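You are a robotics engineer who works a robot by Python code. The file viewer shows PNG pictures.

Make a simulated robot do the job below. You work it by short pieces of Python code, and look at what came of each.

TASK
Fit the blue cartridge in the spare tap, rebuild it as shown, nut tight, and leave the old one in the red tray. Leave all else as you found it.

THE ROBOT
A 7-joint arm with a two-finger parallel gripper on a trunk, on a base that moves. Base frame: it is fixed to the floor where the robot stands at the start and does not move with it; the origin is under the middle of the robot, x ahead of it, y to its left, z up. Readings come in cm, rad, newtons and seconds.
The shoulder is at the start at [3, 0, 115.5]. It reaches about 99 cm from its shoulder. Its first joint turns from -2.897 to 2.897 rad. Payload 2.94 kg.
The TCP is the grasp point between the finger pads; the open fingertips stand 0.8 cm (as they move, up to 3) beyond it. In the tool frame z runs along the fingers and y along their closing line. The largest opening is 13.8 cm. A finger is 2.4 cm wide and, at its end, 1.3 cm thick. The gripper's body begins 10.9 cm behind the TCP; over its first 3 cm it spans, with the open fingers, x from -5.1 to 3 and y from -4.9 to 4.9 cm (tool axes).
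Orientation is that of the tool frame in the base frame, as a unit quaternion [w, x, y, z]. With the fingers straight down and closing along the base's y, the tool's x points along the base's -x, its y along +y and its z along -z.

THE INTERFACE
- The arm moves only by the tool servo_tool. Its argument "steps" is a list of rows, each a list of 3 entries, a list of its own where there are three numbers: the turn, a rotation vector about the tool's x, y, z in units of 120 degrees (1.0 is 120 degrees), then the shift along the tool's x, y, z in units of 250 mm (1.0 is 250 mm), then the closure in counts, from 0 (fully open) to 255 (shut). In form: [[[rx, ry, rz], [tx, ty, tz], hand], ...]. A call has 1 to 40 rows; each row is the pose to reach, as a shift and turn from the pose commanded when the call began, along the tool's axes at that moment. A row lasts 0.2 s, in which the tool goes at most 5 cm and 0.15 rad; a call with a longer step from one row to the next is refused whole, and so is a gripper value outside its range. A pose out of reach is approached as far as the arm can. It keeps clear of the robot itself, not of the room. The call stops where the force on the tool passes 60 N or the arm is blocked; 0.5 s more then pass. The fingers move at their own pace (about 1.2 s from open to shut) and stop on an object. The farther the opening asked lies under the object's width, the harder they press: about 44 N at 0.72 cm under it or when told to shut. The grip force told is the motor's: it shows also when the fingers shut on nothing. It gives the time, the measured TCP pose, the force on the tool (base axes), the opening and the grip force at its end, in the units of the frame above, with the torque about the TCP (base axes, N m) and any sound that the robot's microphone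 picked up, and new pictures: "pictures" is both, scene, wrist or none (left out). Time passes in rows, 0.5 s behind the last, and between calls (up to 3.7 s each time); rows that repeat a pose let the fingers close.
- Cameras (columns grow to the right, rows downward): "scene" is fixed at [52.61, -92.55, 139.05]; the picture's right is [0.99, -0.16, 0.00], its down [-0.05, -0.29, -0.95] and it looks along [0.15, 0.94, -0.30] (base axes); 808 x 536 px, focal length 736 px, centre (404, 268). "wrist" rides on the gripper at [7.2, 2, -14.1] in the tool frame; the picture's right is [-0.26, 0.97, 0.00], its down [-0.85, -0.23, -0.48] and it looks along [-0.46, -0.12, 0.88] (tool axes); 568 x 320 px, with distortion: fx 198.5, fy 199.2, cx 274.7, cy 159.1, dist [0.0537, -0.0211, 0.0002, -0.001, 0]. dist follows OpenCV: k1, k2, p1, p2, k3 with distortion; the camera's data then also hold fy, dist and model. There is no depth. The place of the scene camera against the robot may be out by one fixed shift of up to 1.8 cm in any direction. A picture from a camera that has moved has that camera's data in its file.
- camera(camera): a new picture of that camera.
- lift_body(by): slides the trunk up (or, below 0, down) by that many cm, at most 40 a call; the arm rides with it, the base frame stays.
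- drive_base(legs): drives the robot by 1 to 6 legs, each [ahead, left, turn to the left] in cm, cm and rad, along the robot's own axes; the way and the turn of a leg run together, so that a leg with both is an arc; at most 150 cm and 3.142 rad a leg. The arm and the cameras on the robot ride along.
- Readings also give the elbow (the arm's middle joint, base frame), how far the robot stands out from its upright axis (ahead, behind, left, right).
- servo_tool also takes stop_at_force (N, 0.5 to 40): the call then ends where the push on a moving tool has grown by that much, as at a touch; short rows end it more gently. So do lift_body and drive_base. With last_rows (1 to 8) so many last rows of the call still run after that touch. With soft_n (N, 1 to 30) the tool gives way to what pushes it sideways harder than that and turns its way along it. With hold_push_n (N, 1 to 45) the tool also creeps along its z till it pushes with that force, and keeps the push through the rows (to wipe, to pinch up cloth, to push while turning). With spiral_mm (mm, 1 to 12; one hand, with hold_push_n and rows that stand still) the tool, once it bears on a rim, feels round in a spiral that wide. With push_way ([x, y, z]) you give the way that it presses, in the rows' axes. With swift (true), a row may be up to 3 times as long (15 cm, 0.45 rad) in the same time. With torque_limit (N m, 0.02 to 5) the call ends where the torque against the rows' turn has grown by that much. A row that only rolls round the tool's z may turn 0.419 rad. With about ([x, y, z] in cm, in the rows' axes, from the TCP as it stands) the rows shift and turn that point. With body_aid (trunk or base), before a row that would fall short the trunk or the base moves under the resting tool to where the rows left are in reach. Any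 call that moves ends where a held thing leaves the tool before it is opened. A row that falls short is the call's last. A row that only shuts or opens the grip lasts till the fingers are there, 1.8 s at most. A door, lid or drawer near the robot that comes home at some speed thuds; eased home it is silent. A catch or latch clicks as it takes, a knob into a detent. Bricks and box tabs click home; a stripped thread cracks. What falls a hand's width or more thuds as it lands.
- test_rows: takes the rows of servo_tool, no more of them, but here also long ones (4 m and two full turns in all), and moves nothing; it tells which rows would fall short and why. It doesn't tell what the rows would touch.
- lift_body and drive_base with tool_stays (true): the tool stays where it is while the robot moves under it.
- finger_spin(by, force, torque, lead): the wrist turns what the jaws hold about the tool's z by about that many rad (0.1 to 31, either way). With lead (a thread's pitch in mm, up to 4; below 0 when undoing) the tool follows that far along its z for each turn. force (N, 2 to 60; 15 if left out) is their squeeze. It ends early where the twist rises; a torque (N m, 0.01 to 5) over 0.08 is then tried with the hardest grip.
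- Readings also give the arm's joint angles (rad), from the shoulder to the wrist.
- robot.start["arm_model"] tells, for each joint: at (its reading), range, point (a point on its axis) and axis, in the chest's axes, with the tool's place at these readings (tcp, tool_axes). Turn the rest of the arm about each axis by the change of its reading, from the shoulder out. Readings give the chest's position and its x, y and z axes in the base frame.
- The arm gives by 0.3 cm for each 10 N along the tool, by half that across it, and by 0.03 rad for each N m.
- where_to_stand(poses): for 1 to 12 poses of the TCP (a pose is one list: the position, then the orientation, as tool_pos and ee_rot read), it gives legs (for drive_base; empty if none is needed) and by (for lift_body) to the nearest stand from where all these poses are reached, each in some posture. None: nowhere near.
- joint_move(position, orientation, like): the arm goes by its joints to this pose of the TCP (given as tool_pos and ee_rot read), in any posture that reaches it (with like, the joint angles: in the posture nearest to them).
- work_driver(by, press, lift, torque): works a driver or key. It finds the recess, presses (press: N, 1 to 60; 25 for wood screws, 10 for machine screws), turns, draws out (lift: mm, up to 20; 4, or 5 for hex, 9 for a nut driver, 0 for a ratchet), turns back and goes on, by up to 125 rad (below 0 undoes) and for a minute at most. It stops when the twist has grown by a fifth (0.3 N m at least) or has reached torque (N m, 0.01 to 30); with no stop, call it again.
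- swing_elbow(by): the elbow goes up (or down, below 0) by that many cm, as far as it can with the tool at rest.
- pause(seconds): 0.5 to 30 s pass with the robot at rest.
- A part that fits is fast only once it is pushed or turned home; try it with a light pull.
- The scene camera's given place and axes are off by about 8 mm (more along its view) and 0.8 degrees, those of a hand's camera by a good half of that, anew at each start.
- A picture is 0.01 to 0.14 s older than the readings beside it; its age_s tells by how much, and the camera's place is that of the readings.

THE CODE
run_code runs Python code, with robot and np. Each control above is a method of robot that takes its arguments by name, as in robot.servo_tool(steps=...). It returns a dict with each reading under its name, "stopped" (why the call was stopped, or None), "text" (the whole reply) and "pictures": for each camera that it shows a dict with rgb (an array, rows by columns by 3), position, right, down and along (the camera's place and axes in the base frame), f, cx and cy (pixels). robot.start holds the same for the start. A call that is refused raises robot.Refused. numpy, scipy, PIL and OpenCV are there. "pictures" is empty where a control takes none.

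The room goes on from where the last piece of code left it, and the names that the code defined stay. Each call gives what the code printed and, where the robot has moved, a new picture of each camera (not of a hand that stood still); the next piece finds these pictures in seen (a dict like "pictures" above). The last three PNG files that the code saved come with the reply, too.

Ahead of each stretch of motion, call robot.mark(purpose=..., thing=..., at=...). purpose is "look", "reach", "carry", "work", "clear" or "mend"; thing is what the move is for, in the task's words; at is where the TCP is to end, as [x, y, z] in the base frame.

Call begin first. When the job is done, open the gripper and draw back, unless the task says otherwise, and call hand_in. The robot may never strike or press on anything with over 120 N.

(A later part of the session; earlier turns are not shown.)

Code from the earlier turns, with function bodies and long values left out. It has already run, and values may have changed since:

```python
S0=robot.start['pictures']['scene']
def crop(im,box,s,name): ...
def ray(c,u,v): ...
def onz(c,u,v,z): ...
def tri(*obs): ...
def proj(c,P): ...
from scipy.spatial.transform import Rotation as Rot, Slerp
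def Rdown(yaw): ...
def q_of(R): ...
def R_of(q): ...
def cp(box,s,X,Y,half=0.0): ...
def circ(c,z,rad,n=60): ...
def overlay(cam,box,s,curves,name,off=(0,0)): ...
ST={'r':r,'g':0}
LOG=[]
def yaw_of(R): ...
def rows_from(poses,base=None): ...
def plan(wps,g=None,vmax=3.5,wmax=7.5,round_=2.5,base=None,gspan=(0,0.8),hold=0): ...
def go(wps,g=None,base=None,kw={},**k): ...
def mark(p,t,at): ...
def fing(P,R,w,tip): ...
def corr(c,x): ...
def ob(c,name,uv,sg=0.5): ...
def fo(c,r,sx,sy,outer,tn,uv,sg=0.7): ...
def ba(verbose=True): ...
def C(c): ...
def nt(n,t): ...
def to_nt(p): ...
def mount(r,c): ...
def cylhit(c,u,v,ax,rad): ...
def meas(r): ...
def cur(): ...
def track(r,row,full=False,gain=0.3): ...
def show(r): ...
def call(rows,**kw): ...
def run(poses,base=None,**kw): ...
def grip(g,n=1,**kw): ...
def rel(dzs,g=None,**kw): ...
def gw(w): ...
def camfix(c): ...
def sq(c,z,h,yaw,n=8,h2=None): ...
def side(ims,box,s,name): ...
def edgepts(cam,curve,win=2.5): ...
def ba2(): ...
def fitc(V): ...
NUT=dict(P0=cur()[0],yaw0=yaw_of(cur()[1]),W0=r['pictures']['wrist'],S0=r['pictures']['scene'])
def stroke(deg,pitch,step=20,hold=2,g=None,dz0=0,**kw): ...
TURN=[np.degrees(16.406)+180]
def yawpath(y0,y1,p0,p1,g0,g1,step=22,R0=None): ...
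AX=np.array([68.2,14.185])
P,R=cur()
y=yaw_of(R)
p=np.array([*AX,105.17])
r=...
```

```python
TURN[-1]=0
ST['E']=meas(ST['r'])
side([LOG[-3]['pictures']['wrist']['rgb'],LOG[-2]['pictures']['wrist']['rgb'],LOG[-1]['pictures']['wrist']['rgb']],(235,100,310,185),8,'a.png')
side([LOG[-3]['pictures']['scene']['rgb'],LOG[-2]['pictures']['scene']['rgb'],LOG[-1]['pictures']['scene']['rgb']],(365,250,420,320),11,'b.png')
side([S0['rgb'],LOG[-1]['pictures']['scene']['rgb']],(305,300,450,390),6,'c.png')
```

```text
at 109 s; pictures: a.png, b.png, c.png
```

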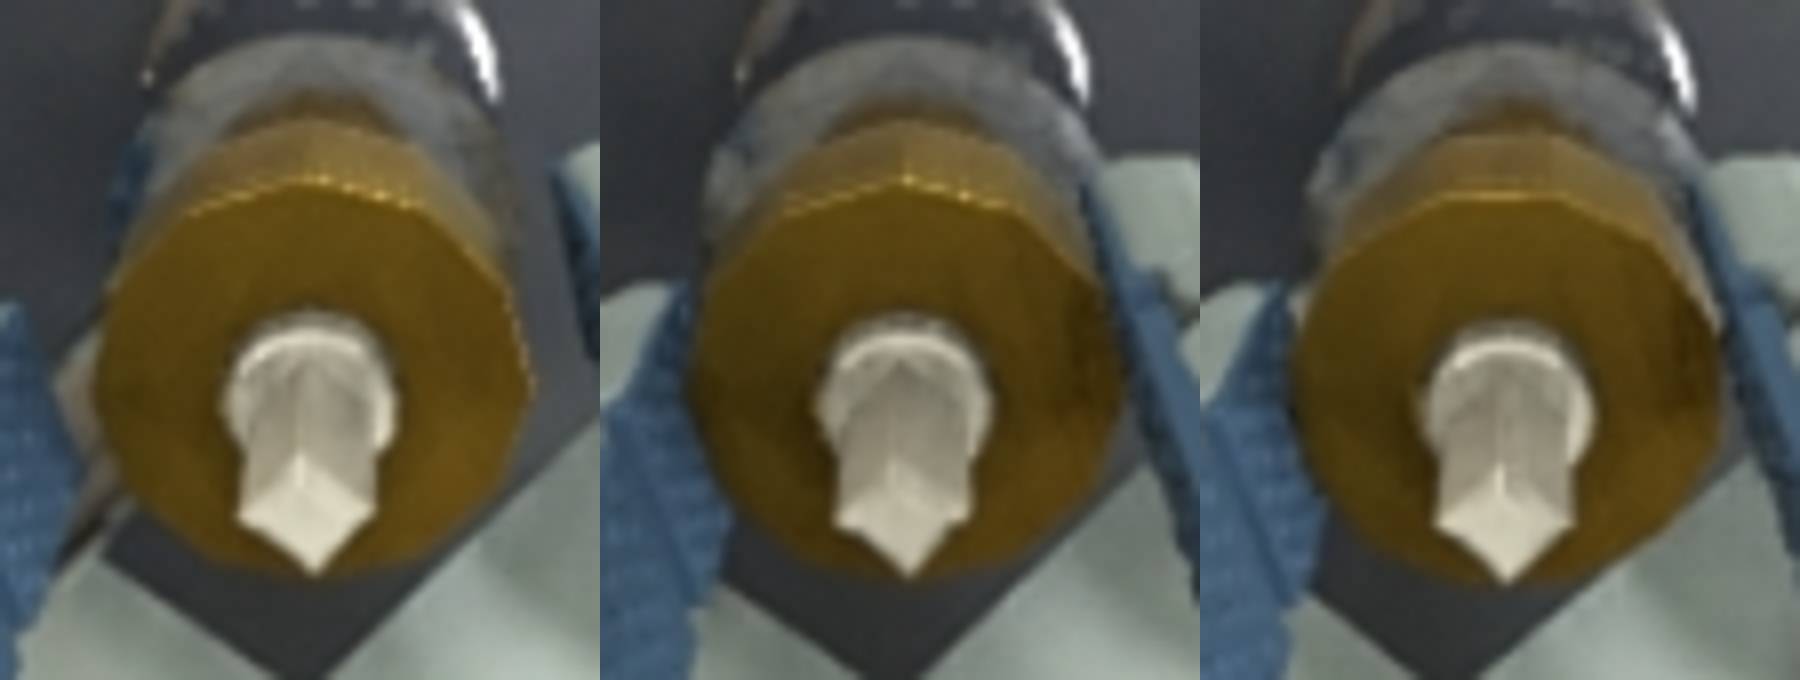

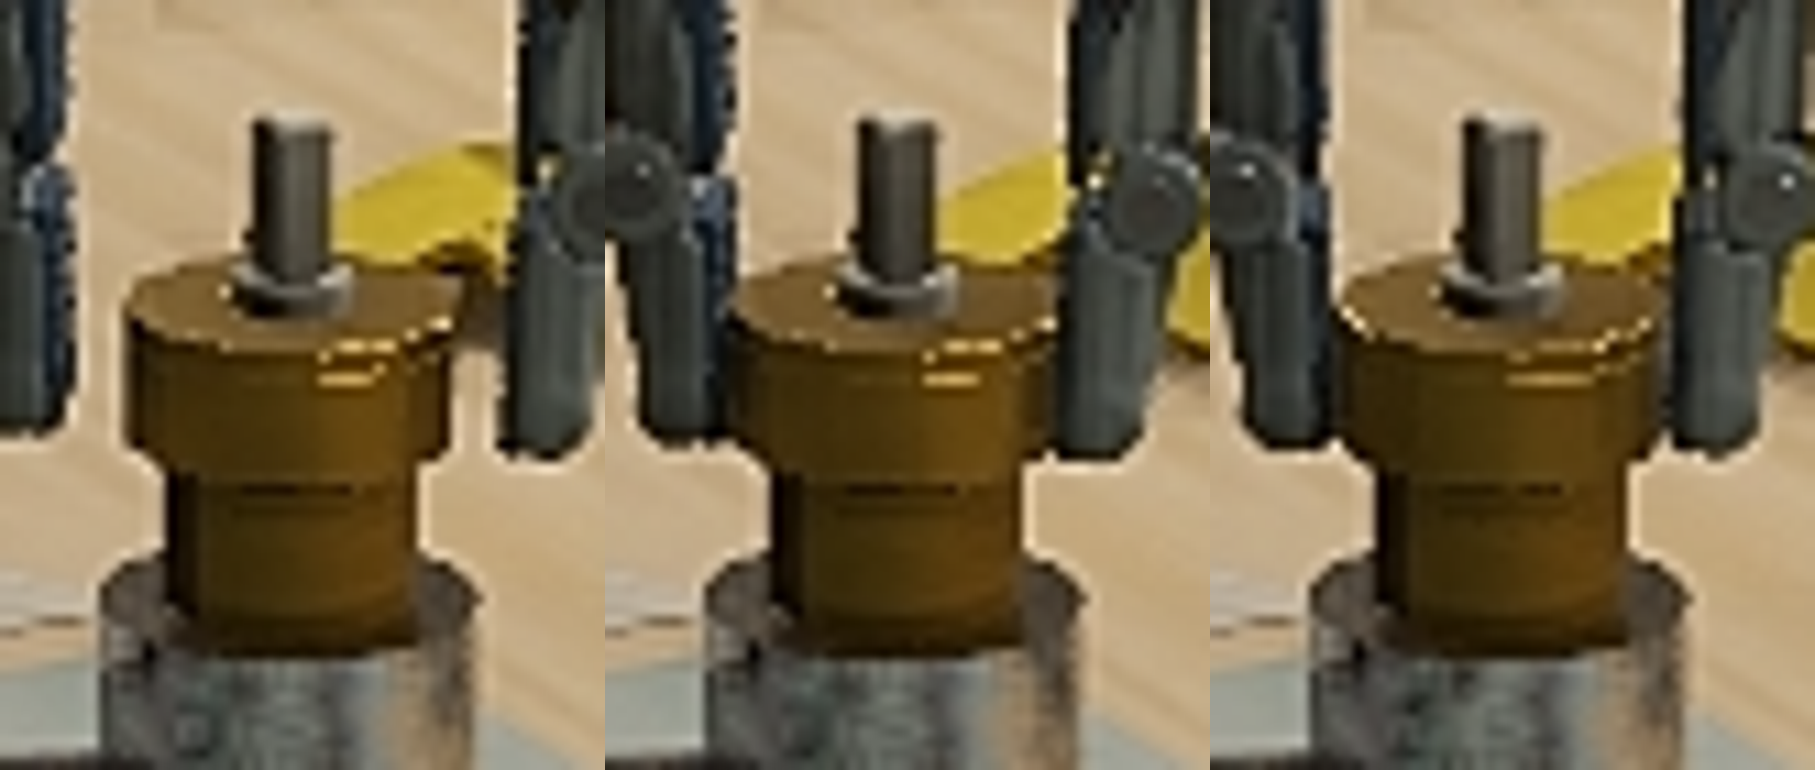

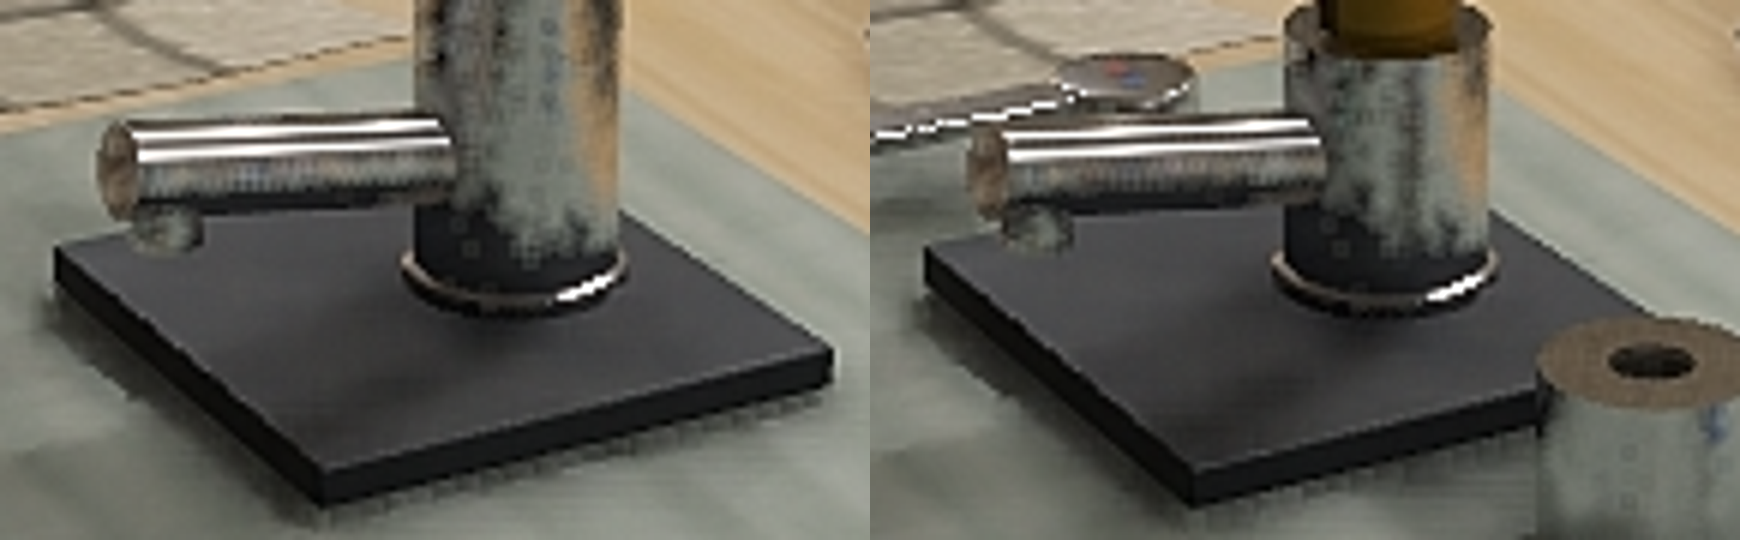

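```python
mark('work','nut',[*AX,105.8])
r=rel([-0.15,-0.3,-0.45,-0.6,-0.6,-0.6],stop_at_force=12)
side([LOG[-2]['pictures']['scene']['rgb'],LOG[-1]['pictures']['scene']['rgb']],(365,250,420,320),11,'b.png')
```

```text
t 110.6 pos [68.27, 14.39, 105.21] yaw -98.51 zax [-0.003  0.    -1.   ] Ftool [ 2.65   0.814 -1.003] Mtool [ 0.049 -0.007  0.   ] w 4.75 43.6 q7 2.236 ["stopped in row 5: the force on the tool changed by as much as was asked; the commanded pose now lies on the row's line, as far along as the tool got"]
  E [ 68.147  14.304 105.215] yaw -98.52 innov [-0.024 -0.03  -0.63 ] [-0.011 -0.012  0.005]
at 111 s; pictures: scene, wrist, b.png
```

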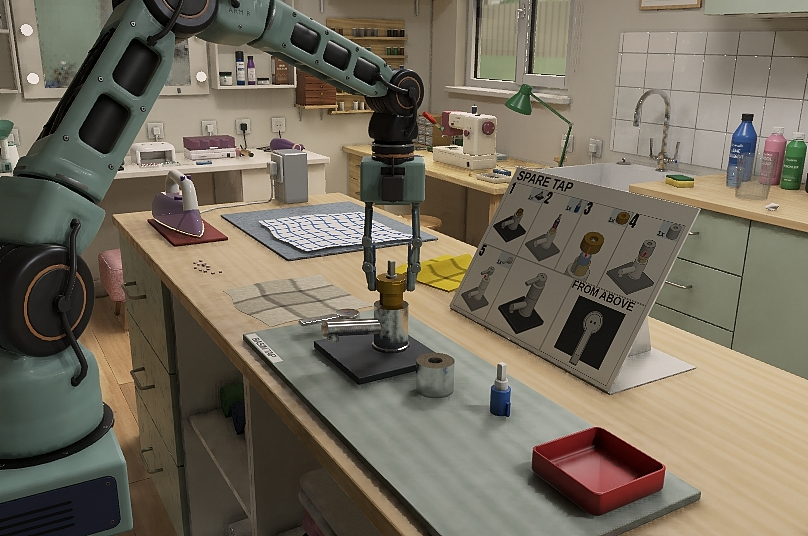

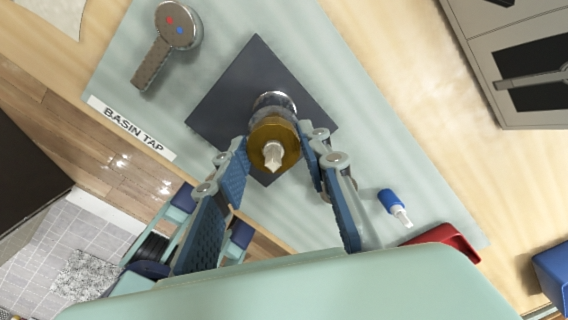

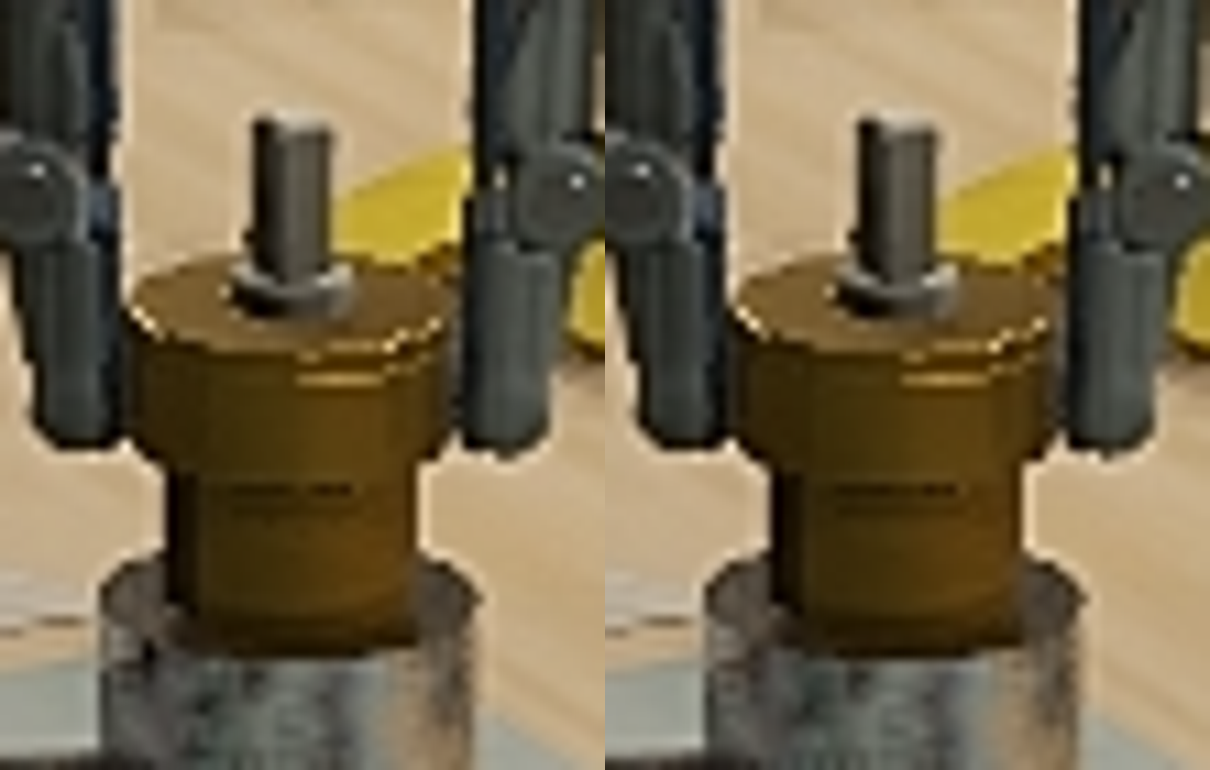

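```python
mark('mend','nut',[*AX,105.2])
r=grip(gw(5.6))
P,R=cur();y=yaw_of(R);p=np.array([*AX,105.2])
r=run([(P+(p-P)*f,Rdown(y-15*f),g) for f,g in [(0.35,gw(5.6)),(0.8,gw(5.5)),(1,gw(5.3)),(1,255),(1,255)]])
mark('work','nut',[*AX,105.3])
r=stroke(-60,0.15,step=6,hold=0,dz0=-0.08,torque_limit=0.6)
side([LOG[-2]['pictures']['wrist']['rgb'],LOG[-1]['pictures']['wrist']['rgb']],(235,100,310,185),8,'a.png')
side([LOG[-2]['pictures']['scene']['rgb'],LOG[-1]['pictures']['scene']['rgb']],(365,250,420,320),11,'b.png')
```

```text
t 111.2 pos [68.21, 14.23, 105.31] yaw -98.51 zax [-0.003  0.    -1.   ] Ftool [-0.776  0.22   0.8  ] Mtool [-0.011 -0.008  0.01 ] w 5.61 0.2 q7 2.234 ['mean force: [0.73, 0.46, -1.46]']
  E [ 68.151  14.283 105.246] yaw -98.52 innov [ 0.015 -0.068  0.101] [0.022 0.065 0.001]
t 113.1 pos [68.25, 14.13, 105.21] yaw -113.26 zax [-0.004  0.002 -1.   ] Ftool [ 0.197 -0.303 -0.199] Mtool [-0.018  0.008  0.01 ] w 4.72 42.2 q7 2.466 ['mean force: [0.85, 0.25, 0.27]']
  E [ 68.172  14.177 105.215] yaw -113.46 innov [-0.092 -0.028  0.051] [ 0.33   0.003 -0.191]
t 114.5 pos [68.14, 14.25, 105.13] yaw -100.39 zax [-0.003  0.    -1.   ] Ftool [ 2.585  0.236 -0.701] Mtool [-0.03   0.005 -0.   ] w 4.72 43.6 q7 2.262 ['stopped in row 5: the torque grew by the amount asked; the commanded pose is now the measured one']
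  E [ 68.138  14.175 105.191] yaw -100.33 innov [-0.116 -0.005 -0.129] [ 0.091  0.033 46.871]
at 114 s; pictures: scene, wrist, a.png, b.png
```

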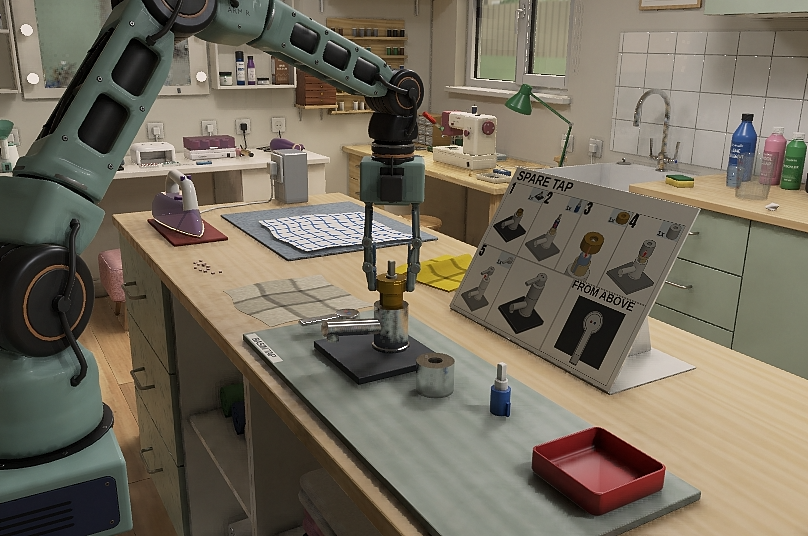

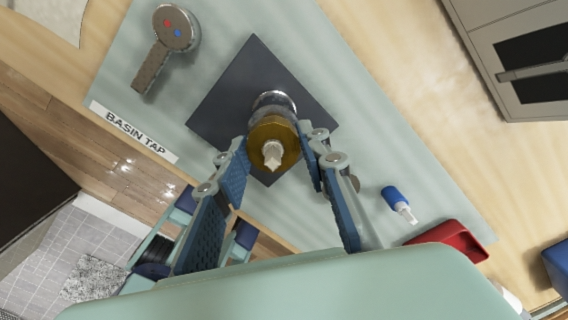

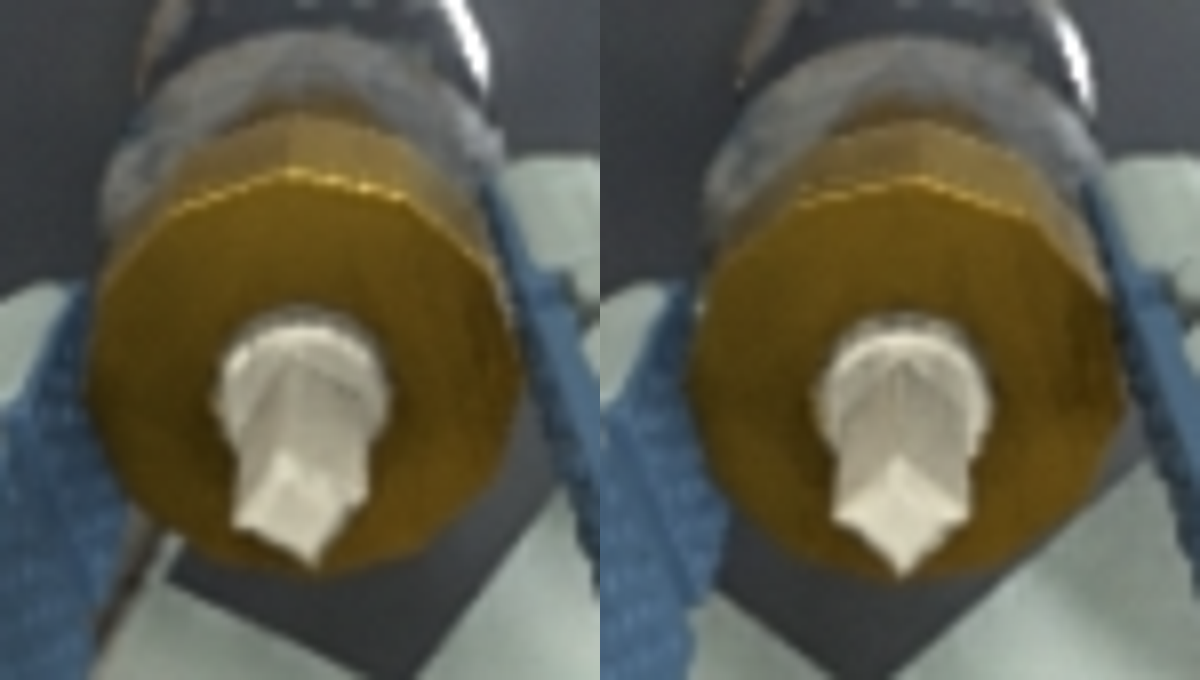

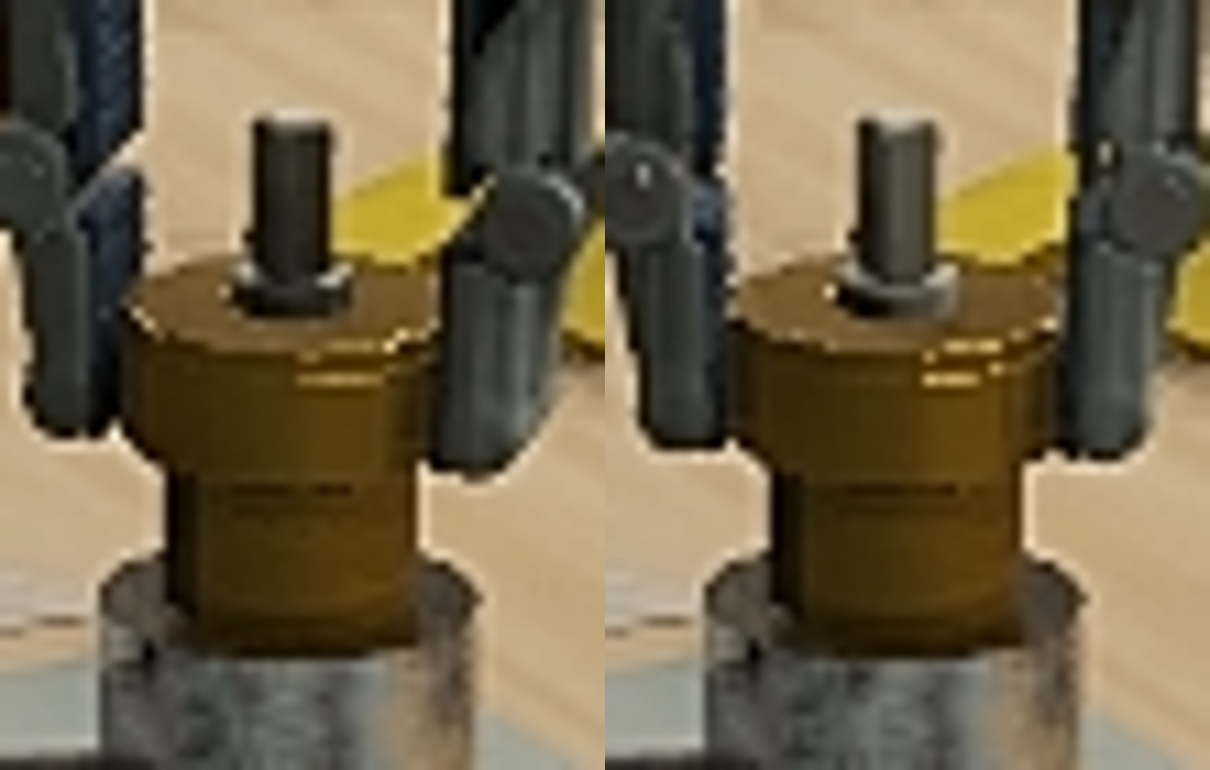

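```python
ST['E']=meas(ST['r'])
mark('work','nut',[*AX,105.6])
r=rel([(0,0,-0.12,0),(0,0,-0.22,-1),(0,0,-0.27,-2),(0,0,-0.3,-3),(0,0,-0.3,-4),(0,0,-0.3,-5),(0,0,-0.3,-6),(0,0,-0.3,-7),(0,0,-0.3,-7),(0,0,-0.3,-7)],torque_limit=0.45)
side([LOG[-2]['pictures']['wrist']['rgb'],LOG[-1]['pictures']['wrist']['rgb']],(235,100,310,185),8,'a.png')
side([LOG[-2]['pictures']['scene']['rgb'],LOG[-1]['pictures']['scene']['rgb']],(365,250,420,320),11,'b.png')
```

```text
t 116.5 pos [68.35, 13.99, 105.48] yaw -93.08 zax [-0.006 -0.003 -1.   ] Ftool [0.212 0.191 0.398] Mtool [ 0.001  0.02  -0.04 ] w 4.72 43.0 q7 2.149 ['mean force: [-0.3, 0.21, -1.02]']
  E [ 68.129  14.153 105.502] yaw -93.26 innov [ 0.202 -0.185 -0.036] [ 0.115 -0.206 -0.226]
at 117 s; pictures: scene, wrist, a.png, b.png
```

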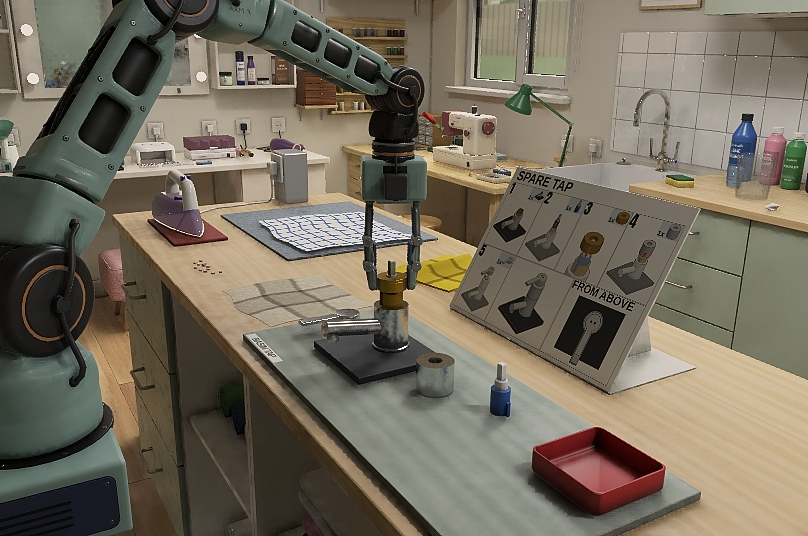

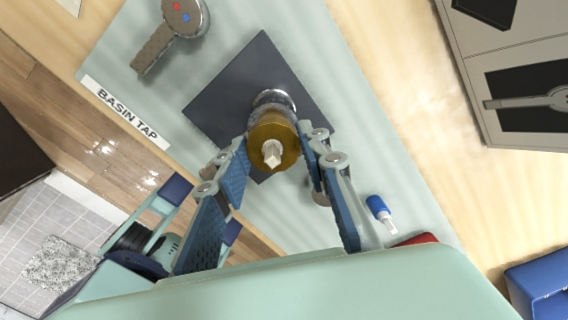

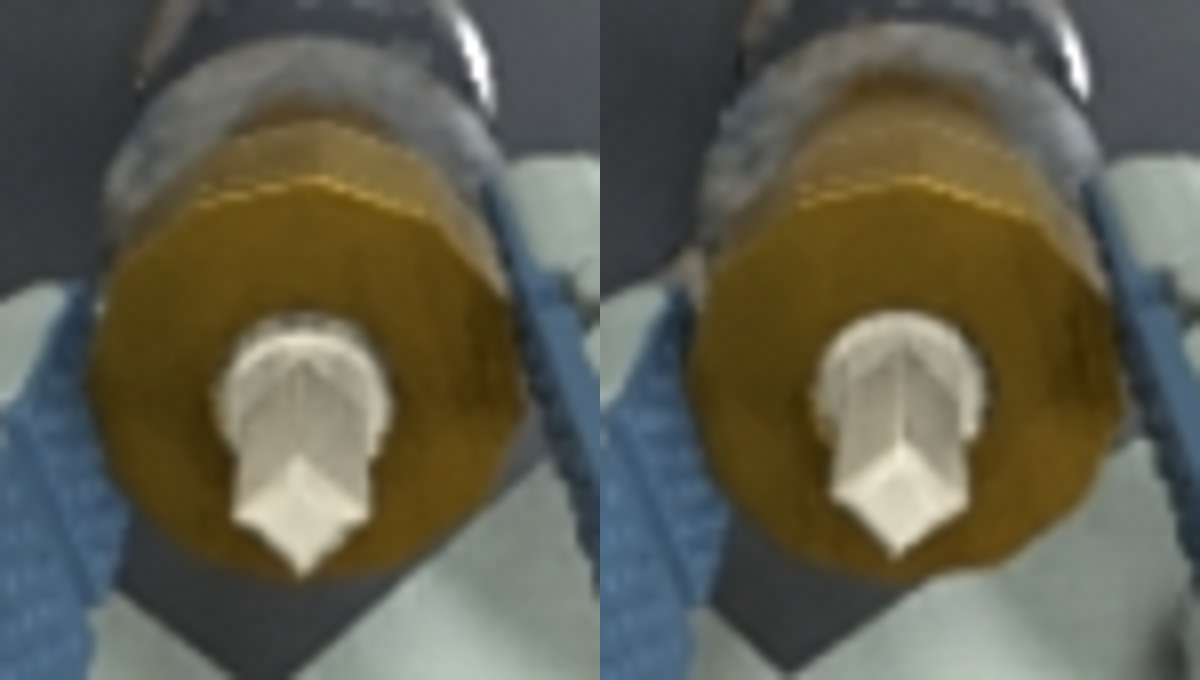

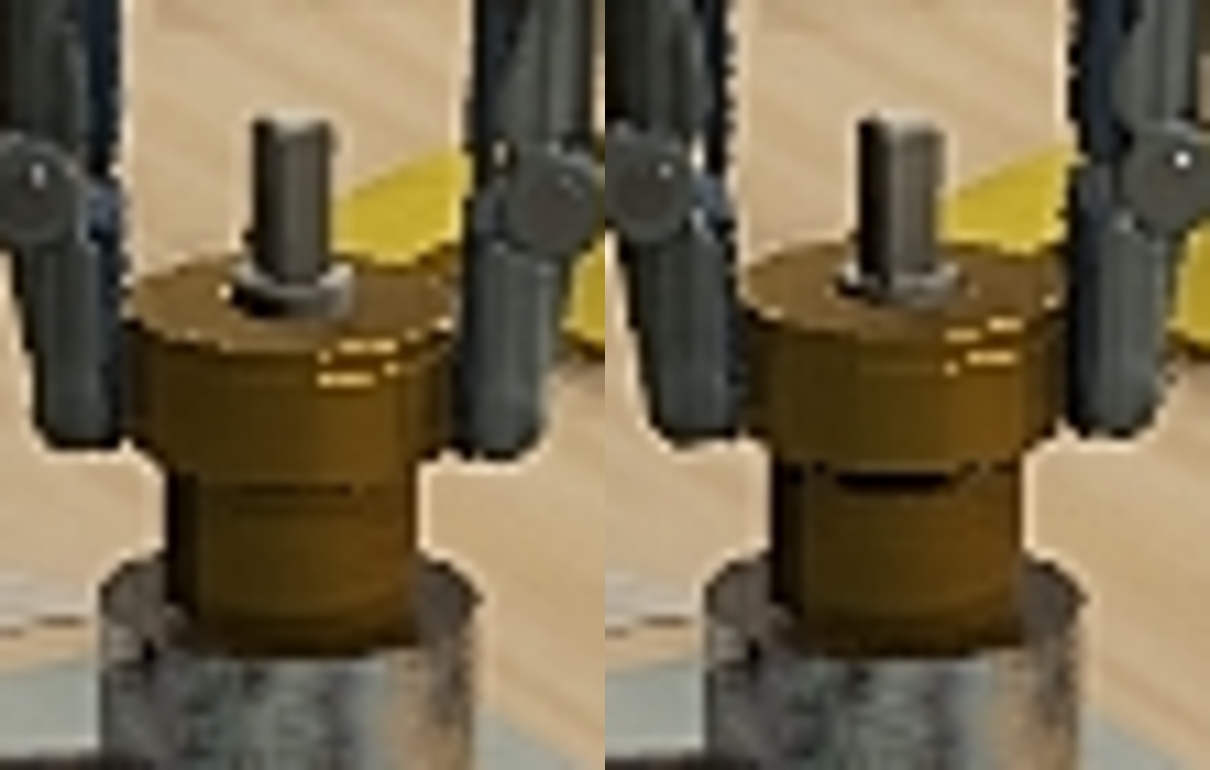

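```python
Pm,Rm=meas(ST['r']);ST['E']=((Pm*2+cur()[0])/3,cur()[1]);print(Pm,cur()[0])
NUT['zfree']=105.2;NUT['Wfree']=ST['r']['pictures']['wrist']
pn=nt(59.0,-26.0)
P,R=cur();y=yaw_of(R)
mark('carry','nut',[*pn,94.4])
ps=plan([([*AX,107],y),([*AX,112.3],y),([*nt(62,-22),111.5],-25),([*pn,104],21),([*pn,95.2],21)],round_=1.6,vmax=3.0,wmax=8)
print(len(ps),robot.test_rows(steps=rows_from(ps))['text'])
r=run(ps)
r=rel([0.4,0.8,1.2,1.6],stop_at_force=4)
crop(r['pictures']['scene']['rgb'],(340,240,470,420),6,'a.png')
```

```text
[ 68.27   14.024 105.476] [ 68.223  14.067 105.485]
22 every row is in reach
t 121.3 pos [64.51, -3.1, 95.23] yaw 20.73 zax [-0.     0.002 -1.   ] Ftool [-0.993 -0.487  1.899] Mtool [-0.009 -0.004  0.01 ] w 4.72 43.1 q7 -0.002 []
  E [64.439 -3.134 95.233] yaw 20.92 innov [ 0.133 -0.015  0.109] [-0.076  0.079  0.273]
t 122.7 pos [64.47, -2.97, 94.18] yaw 20.73 zax [-0.     0.002 -1.   ] Ftool [-0.938  0.5    0.401] Mtool [-0.009 -0.004  0.02 ] w 4.72 42.6 q7 -0.005 ["stopped in row 4: the force on the tool changed by as much as was asked; the commanded pose now lies on the row's line, as far along as the tool got"]
  E [64.455 -3.084 94.186] yaw 20.86 innov [0.057 0.164 0.553] [-0.123  0.003  0.191]
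at 123 s; pictures: scene, wrist, a.png
```

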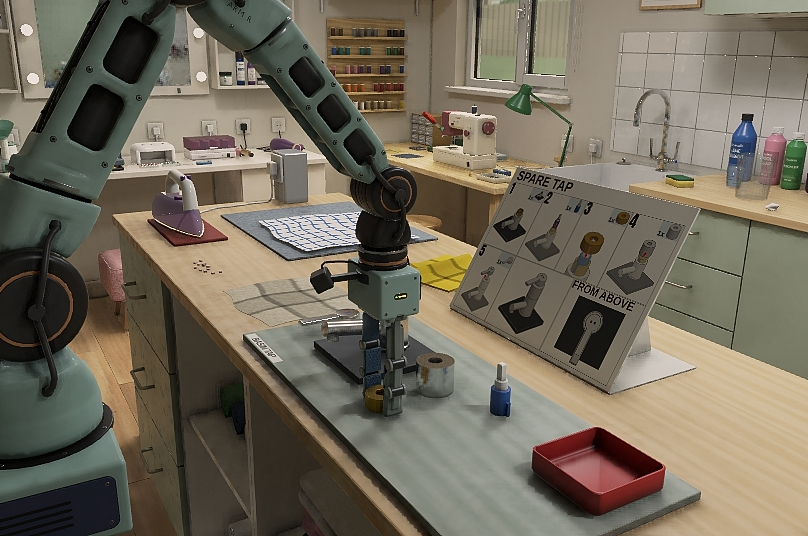

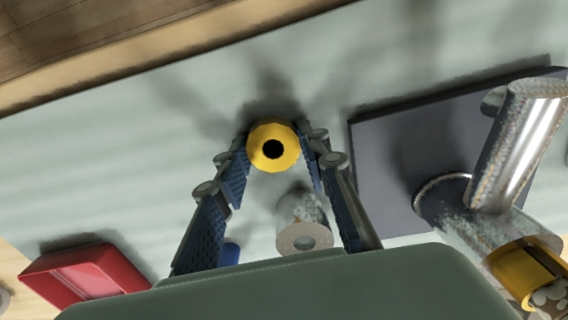

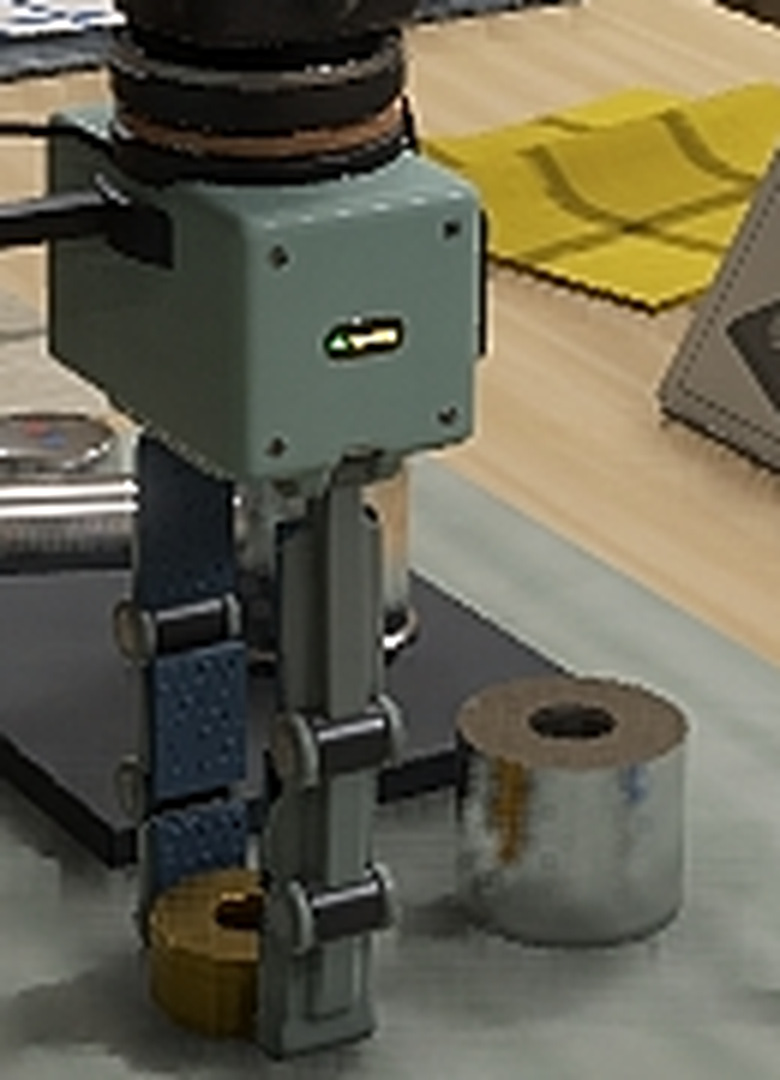

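```python
NUT['park']=(meas(ST['r'])[0]+cur()[0])/2;NUT['parkyaw']=yaw_of(cur()[1]);NUT['Wpark']=ST['r']['pictures']['wrist']
mark('clear','nut',[*NUT['park'][:2],99])
r=grip(gw(6.3))
P,R=cur()
mark('reach','old cartridge',[*AX,107.8])
r=go([([P[0],P[1],113.0],21),([*AX,113.0],21),([*AX,107.8],21)],g=gw(3.2),round_=5.0,gspan=(0.3,0.75))
W9=camfix(r['pictures']['wrist']);S9=r['pictures']['scene']
cv=[circ(AX,103.1,1.5,60),circ(AX,102.0,1.8,60),sq(AX,106.7,0.45,21),circ(AX,104.4,0.85,40)]
overlay(C(W9),(230,90,320,180),12,cv,'a.png')
crop(S9['rgb'],(360,235,425,325),11,'b.png')
```

```text
t 123.2 pos [64.47, -2.99, 94.17] yaw 21.20 zax [-0.002  0.002 -1.   ] Ftool [ 0.128 -0.059  0.9  ] Mtool [-0.035  0.008 -0.01 ] w 6.31 0.0 q7 -0.012 ['mean force: [-0.17, 0.21, 0.16]']
  E [64.479 -3.068 94.204] yaw 20.97 innov [0.079 0.055 0.061] [-0.062 -0.005 -0.349]
t 126.4 pos [68.1, 14.24, 107.72] yaw 21.20 zax [-0.002 -0.002 -1.   ] Ftool [ 0.48  -0.134  0.401] Mtool [-0.039  0.017 -0.01 ] w 3.25 0.1 q7 0.309 []
  E [ 68.174  14.194 107.796] yaw 21.05 innov [-0.085  0.031 -0.012] [ 0.132  0.071 -0.167]
at 126 s; pictures: scene, wrist, a.png, b.png
```

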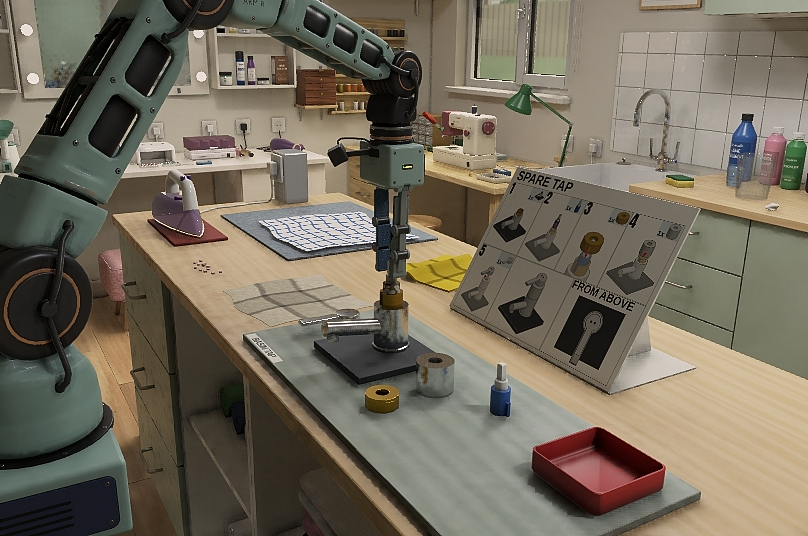

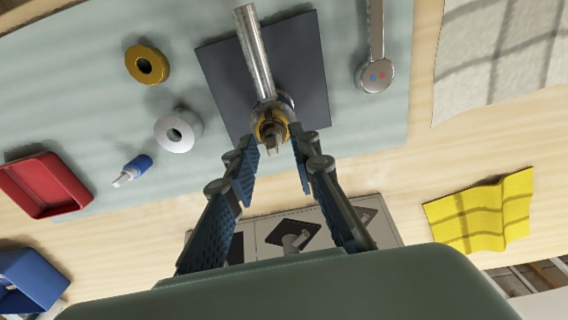

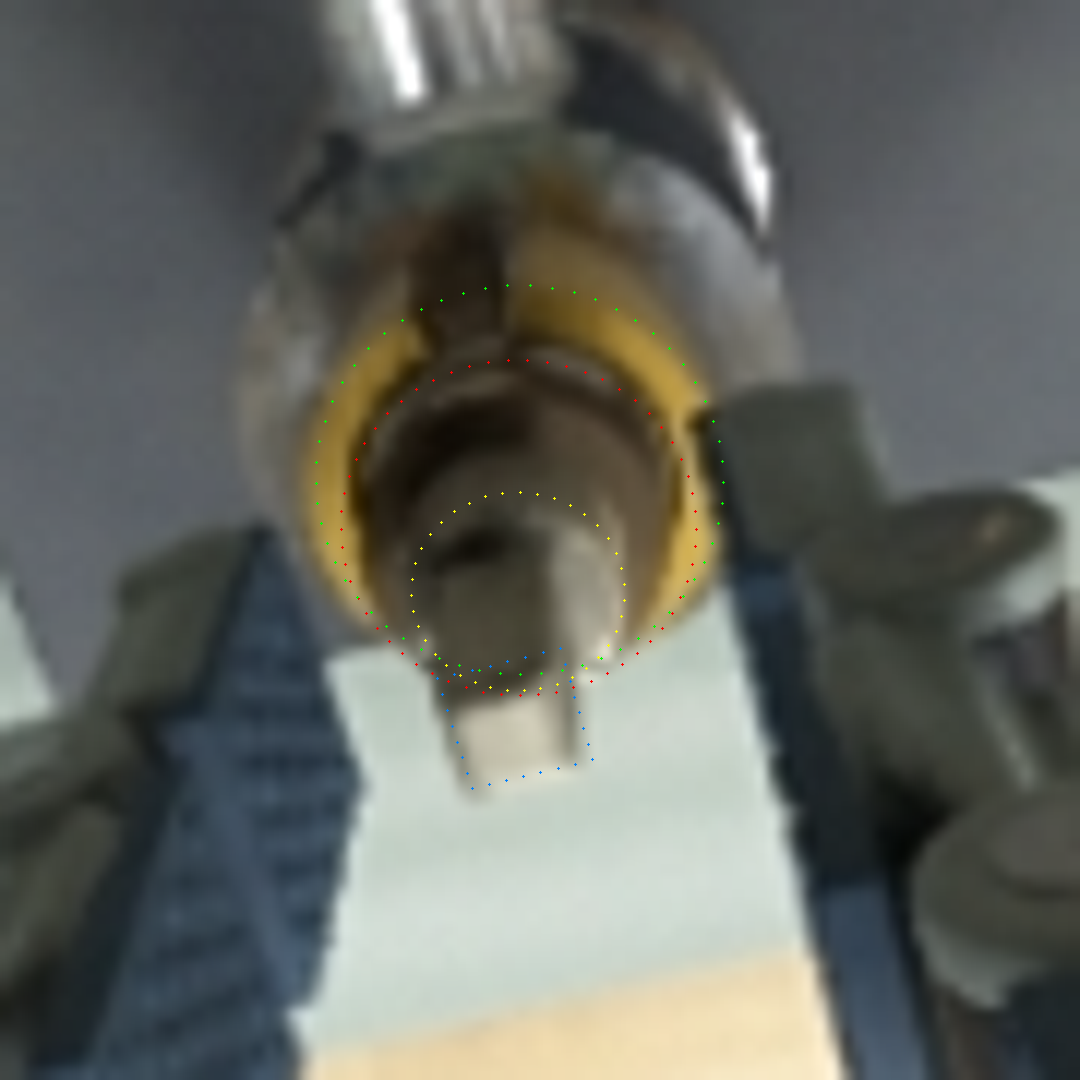

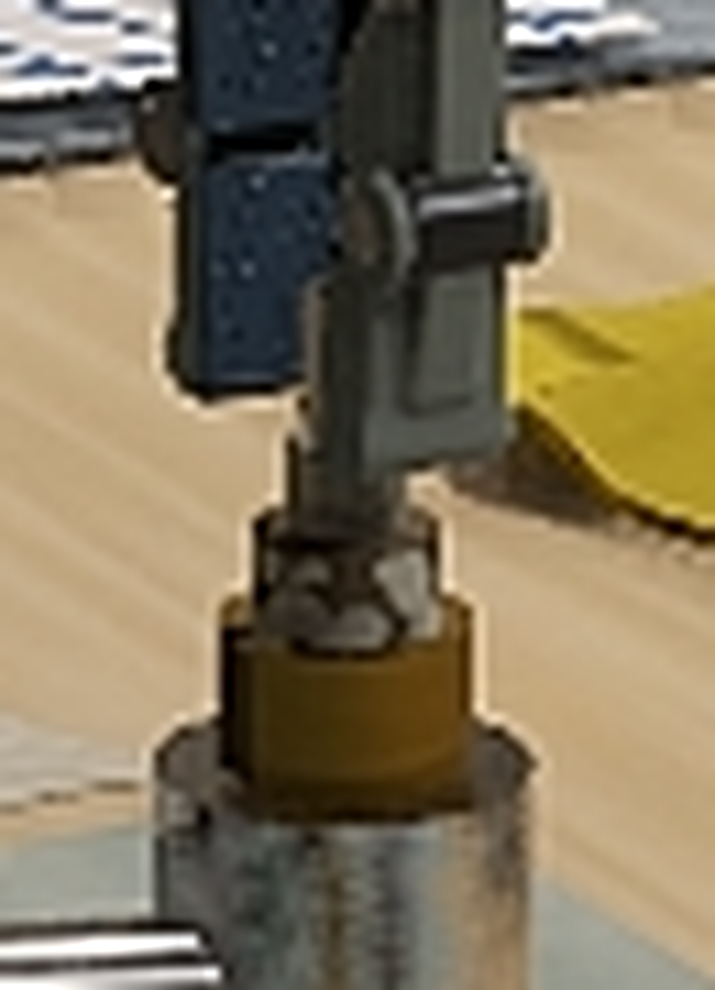

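```python
r=grip(255,3)
OLD=dict(E=cur(),M=meas(r),W=r['pictures']['wrist'],S=r['pictures']['scene'])
mark('work','old cartridge',[*AX,109.3])
r=rel([-0.3,-0.7,-1.1,-1.5],stop_at_force=30)
side([OLD['W']['rgb'],r['pictures']['wrist']['rgb']],(240,95,310,175),10,'a.png')
side([OLD['S']['rgb'],r['pictures']['scene']['rgb']],(365,235,420,325),10,'b.png')
```

```text
t 127.8 pos [68.09, 14.22, 107.76] yaw 21.20 zax [-0.002 -0.002 -1.   ] Ftool [-0.281 -0.108  0.5  ] Mtool [0.026 0.042 0.02 ] w 0.89 44.0 q7 0.309 ['mean force: [-0.17, -0.17, -0.2]']
  E [ 68.152  14.194 107.805] yaw 21.08 innov [-0.073 -0.002  0.028] [ 0.085  0.031 -0.116]
t 129.0 pos [68.14, 14.28, 109.26] yaw 21.20 zax [-0.002 -0.    -1.   ] Ftool [-0.124  0.596 -0.1  ] Mtool [-0.011  0.028  0.02 ] w 0.89 43.9 q7 0.309 []
  E [ 68.158  14.2   109.33 ] yaw 21.12 innov [0.018 0.014 0.085] [-0.02  -0.007 -0.105]
at 129 s; pictures: scene, wrist, a.png, b.png
```

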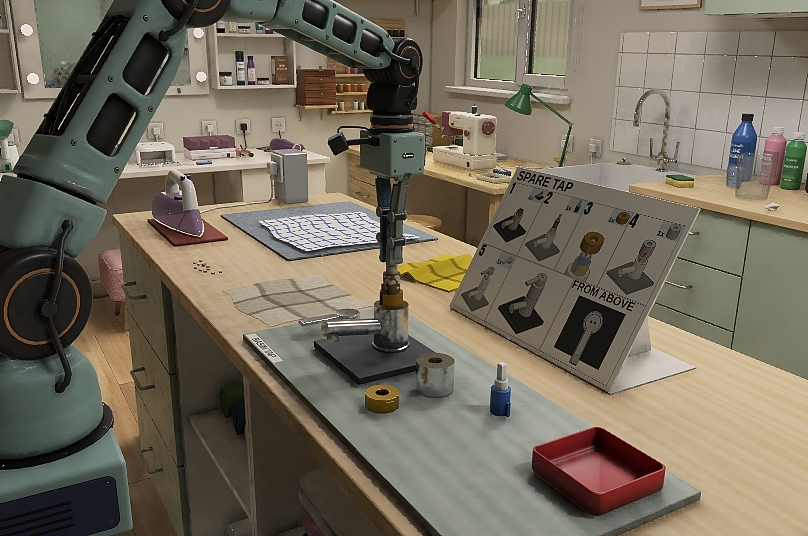

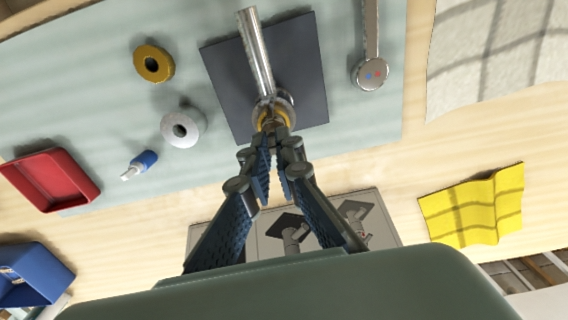

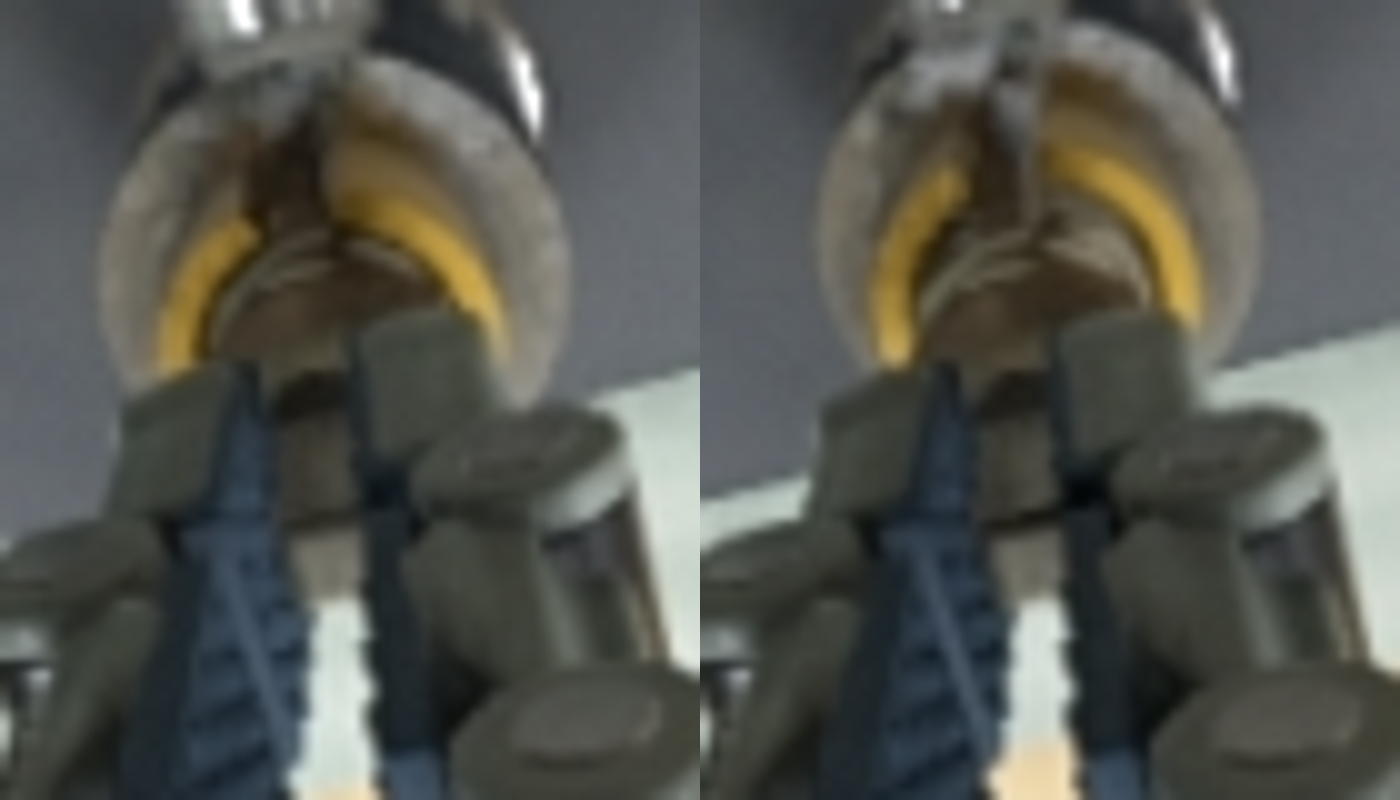

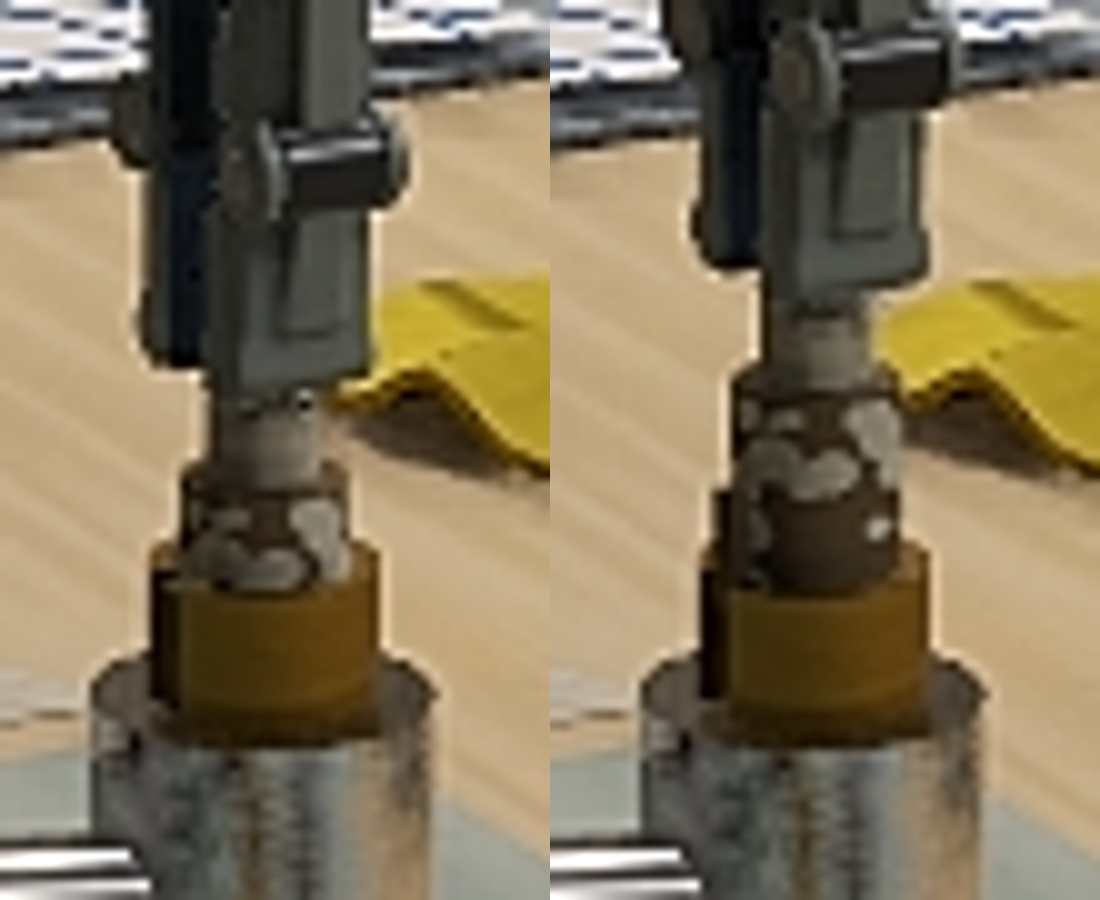

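```python
OLD['W2']=r['pictures']['wrist'];OLD['S2']=r['pictures']['scene']
Wk=camfix(r['pictures']['wrist'])
Wb=[x for x in LOG if 'strokes' in x][0]['pictures']['wrist']
tc=[onz(C(S0),*p,94.5) for p in [(529,449),(598,425),(669,467),(598,499)]]
print(tc,np.mean(tc,0),to_nt(np.mean(tc,0)))
TR=np.mean(tc,0)[:2]
BC=onz(C(S0),500,412.5,91.13)[:2];print(BC)
def cart(c,z0,yaw):
    d=np.array([np.cos(np.radians(yaw)),np.sin(np.radians(yaw))])
    return [circ(c,z0,1.35,40),circ(c,z0+3.6,1.35,40),sq(c,z0+7.1,0.45,yaw,5),circ(c,z0+4.9,0.85,24),sq(np.array(c)+d*1.5,z0+1.9,0.2,yaw,3),sq(np.array(c)+d*1.5,z0,0.2,yaw,3)]
overlay(C(Wk),(0,130,180,230),8,cart(BC,91.13,-62.5)+[sq(TR,94.5,5.4,21,20)],'a.png')
overlay(C(Wb),(420,90,568,200),9,cart(BC,91.13,-62.5)+[sq(TR,94.5,5.4,21,20)],'b.png')
overlay(C(S0),(470,350,680,520),6,cart(BC,91.13,-62.5)+[sq(TR,94.5,5.4,21,20)],'c.png')
```

```text
[array([ 78.846, -22.172,  94.5  ]), array([ 88.916, -18.063,  94.5  ]), array([ 92.854, -27.987,  94.5  ]), array([ 82.723, -32.465,  94.5  ])] [ 85.835 -25.172  94.5  ] [ 71.113 -54.26 ]
[79.949 -7.205]
at 129 s; pictures: a.png, b.png, c.png
```

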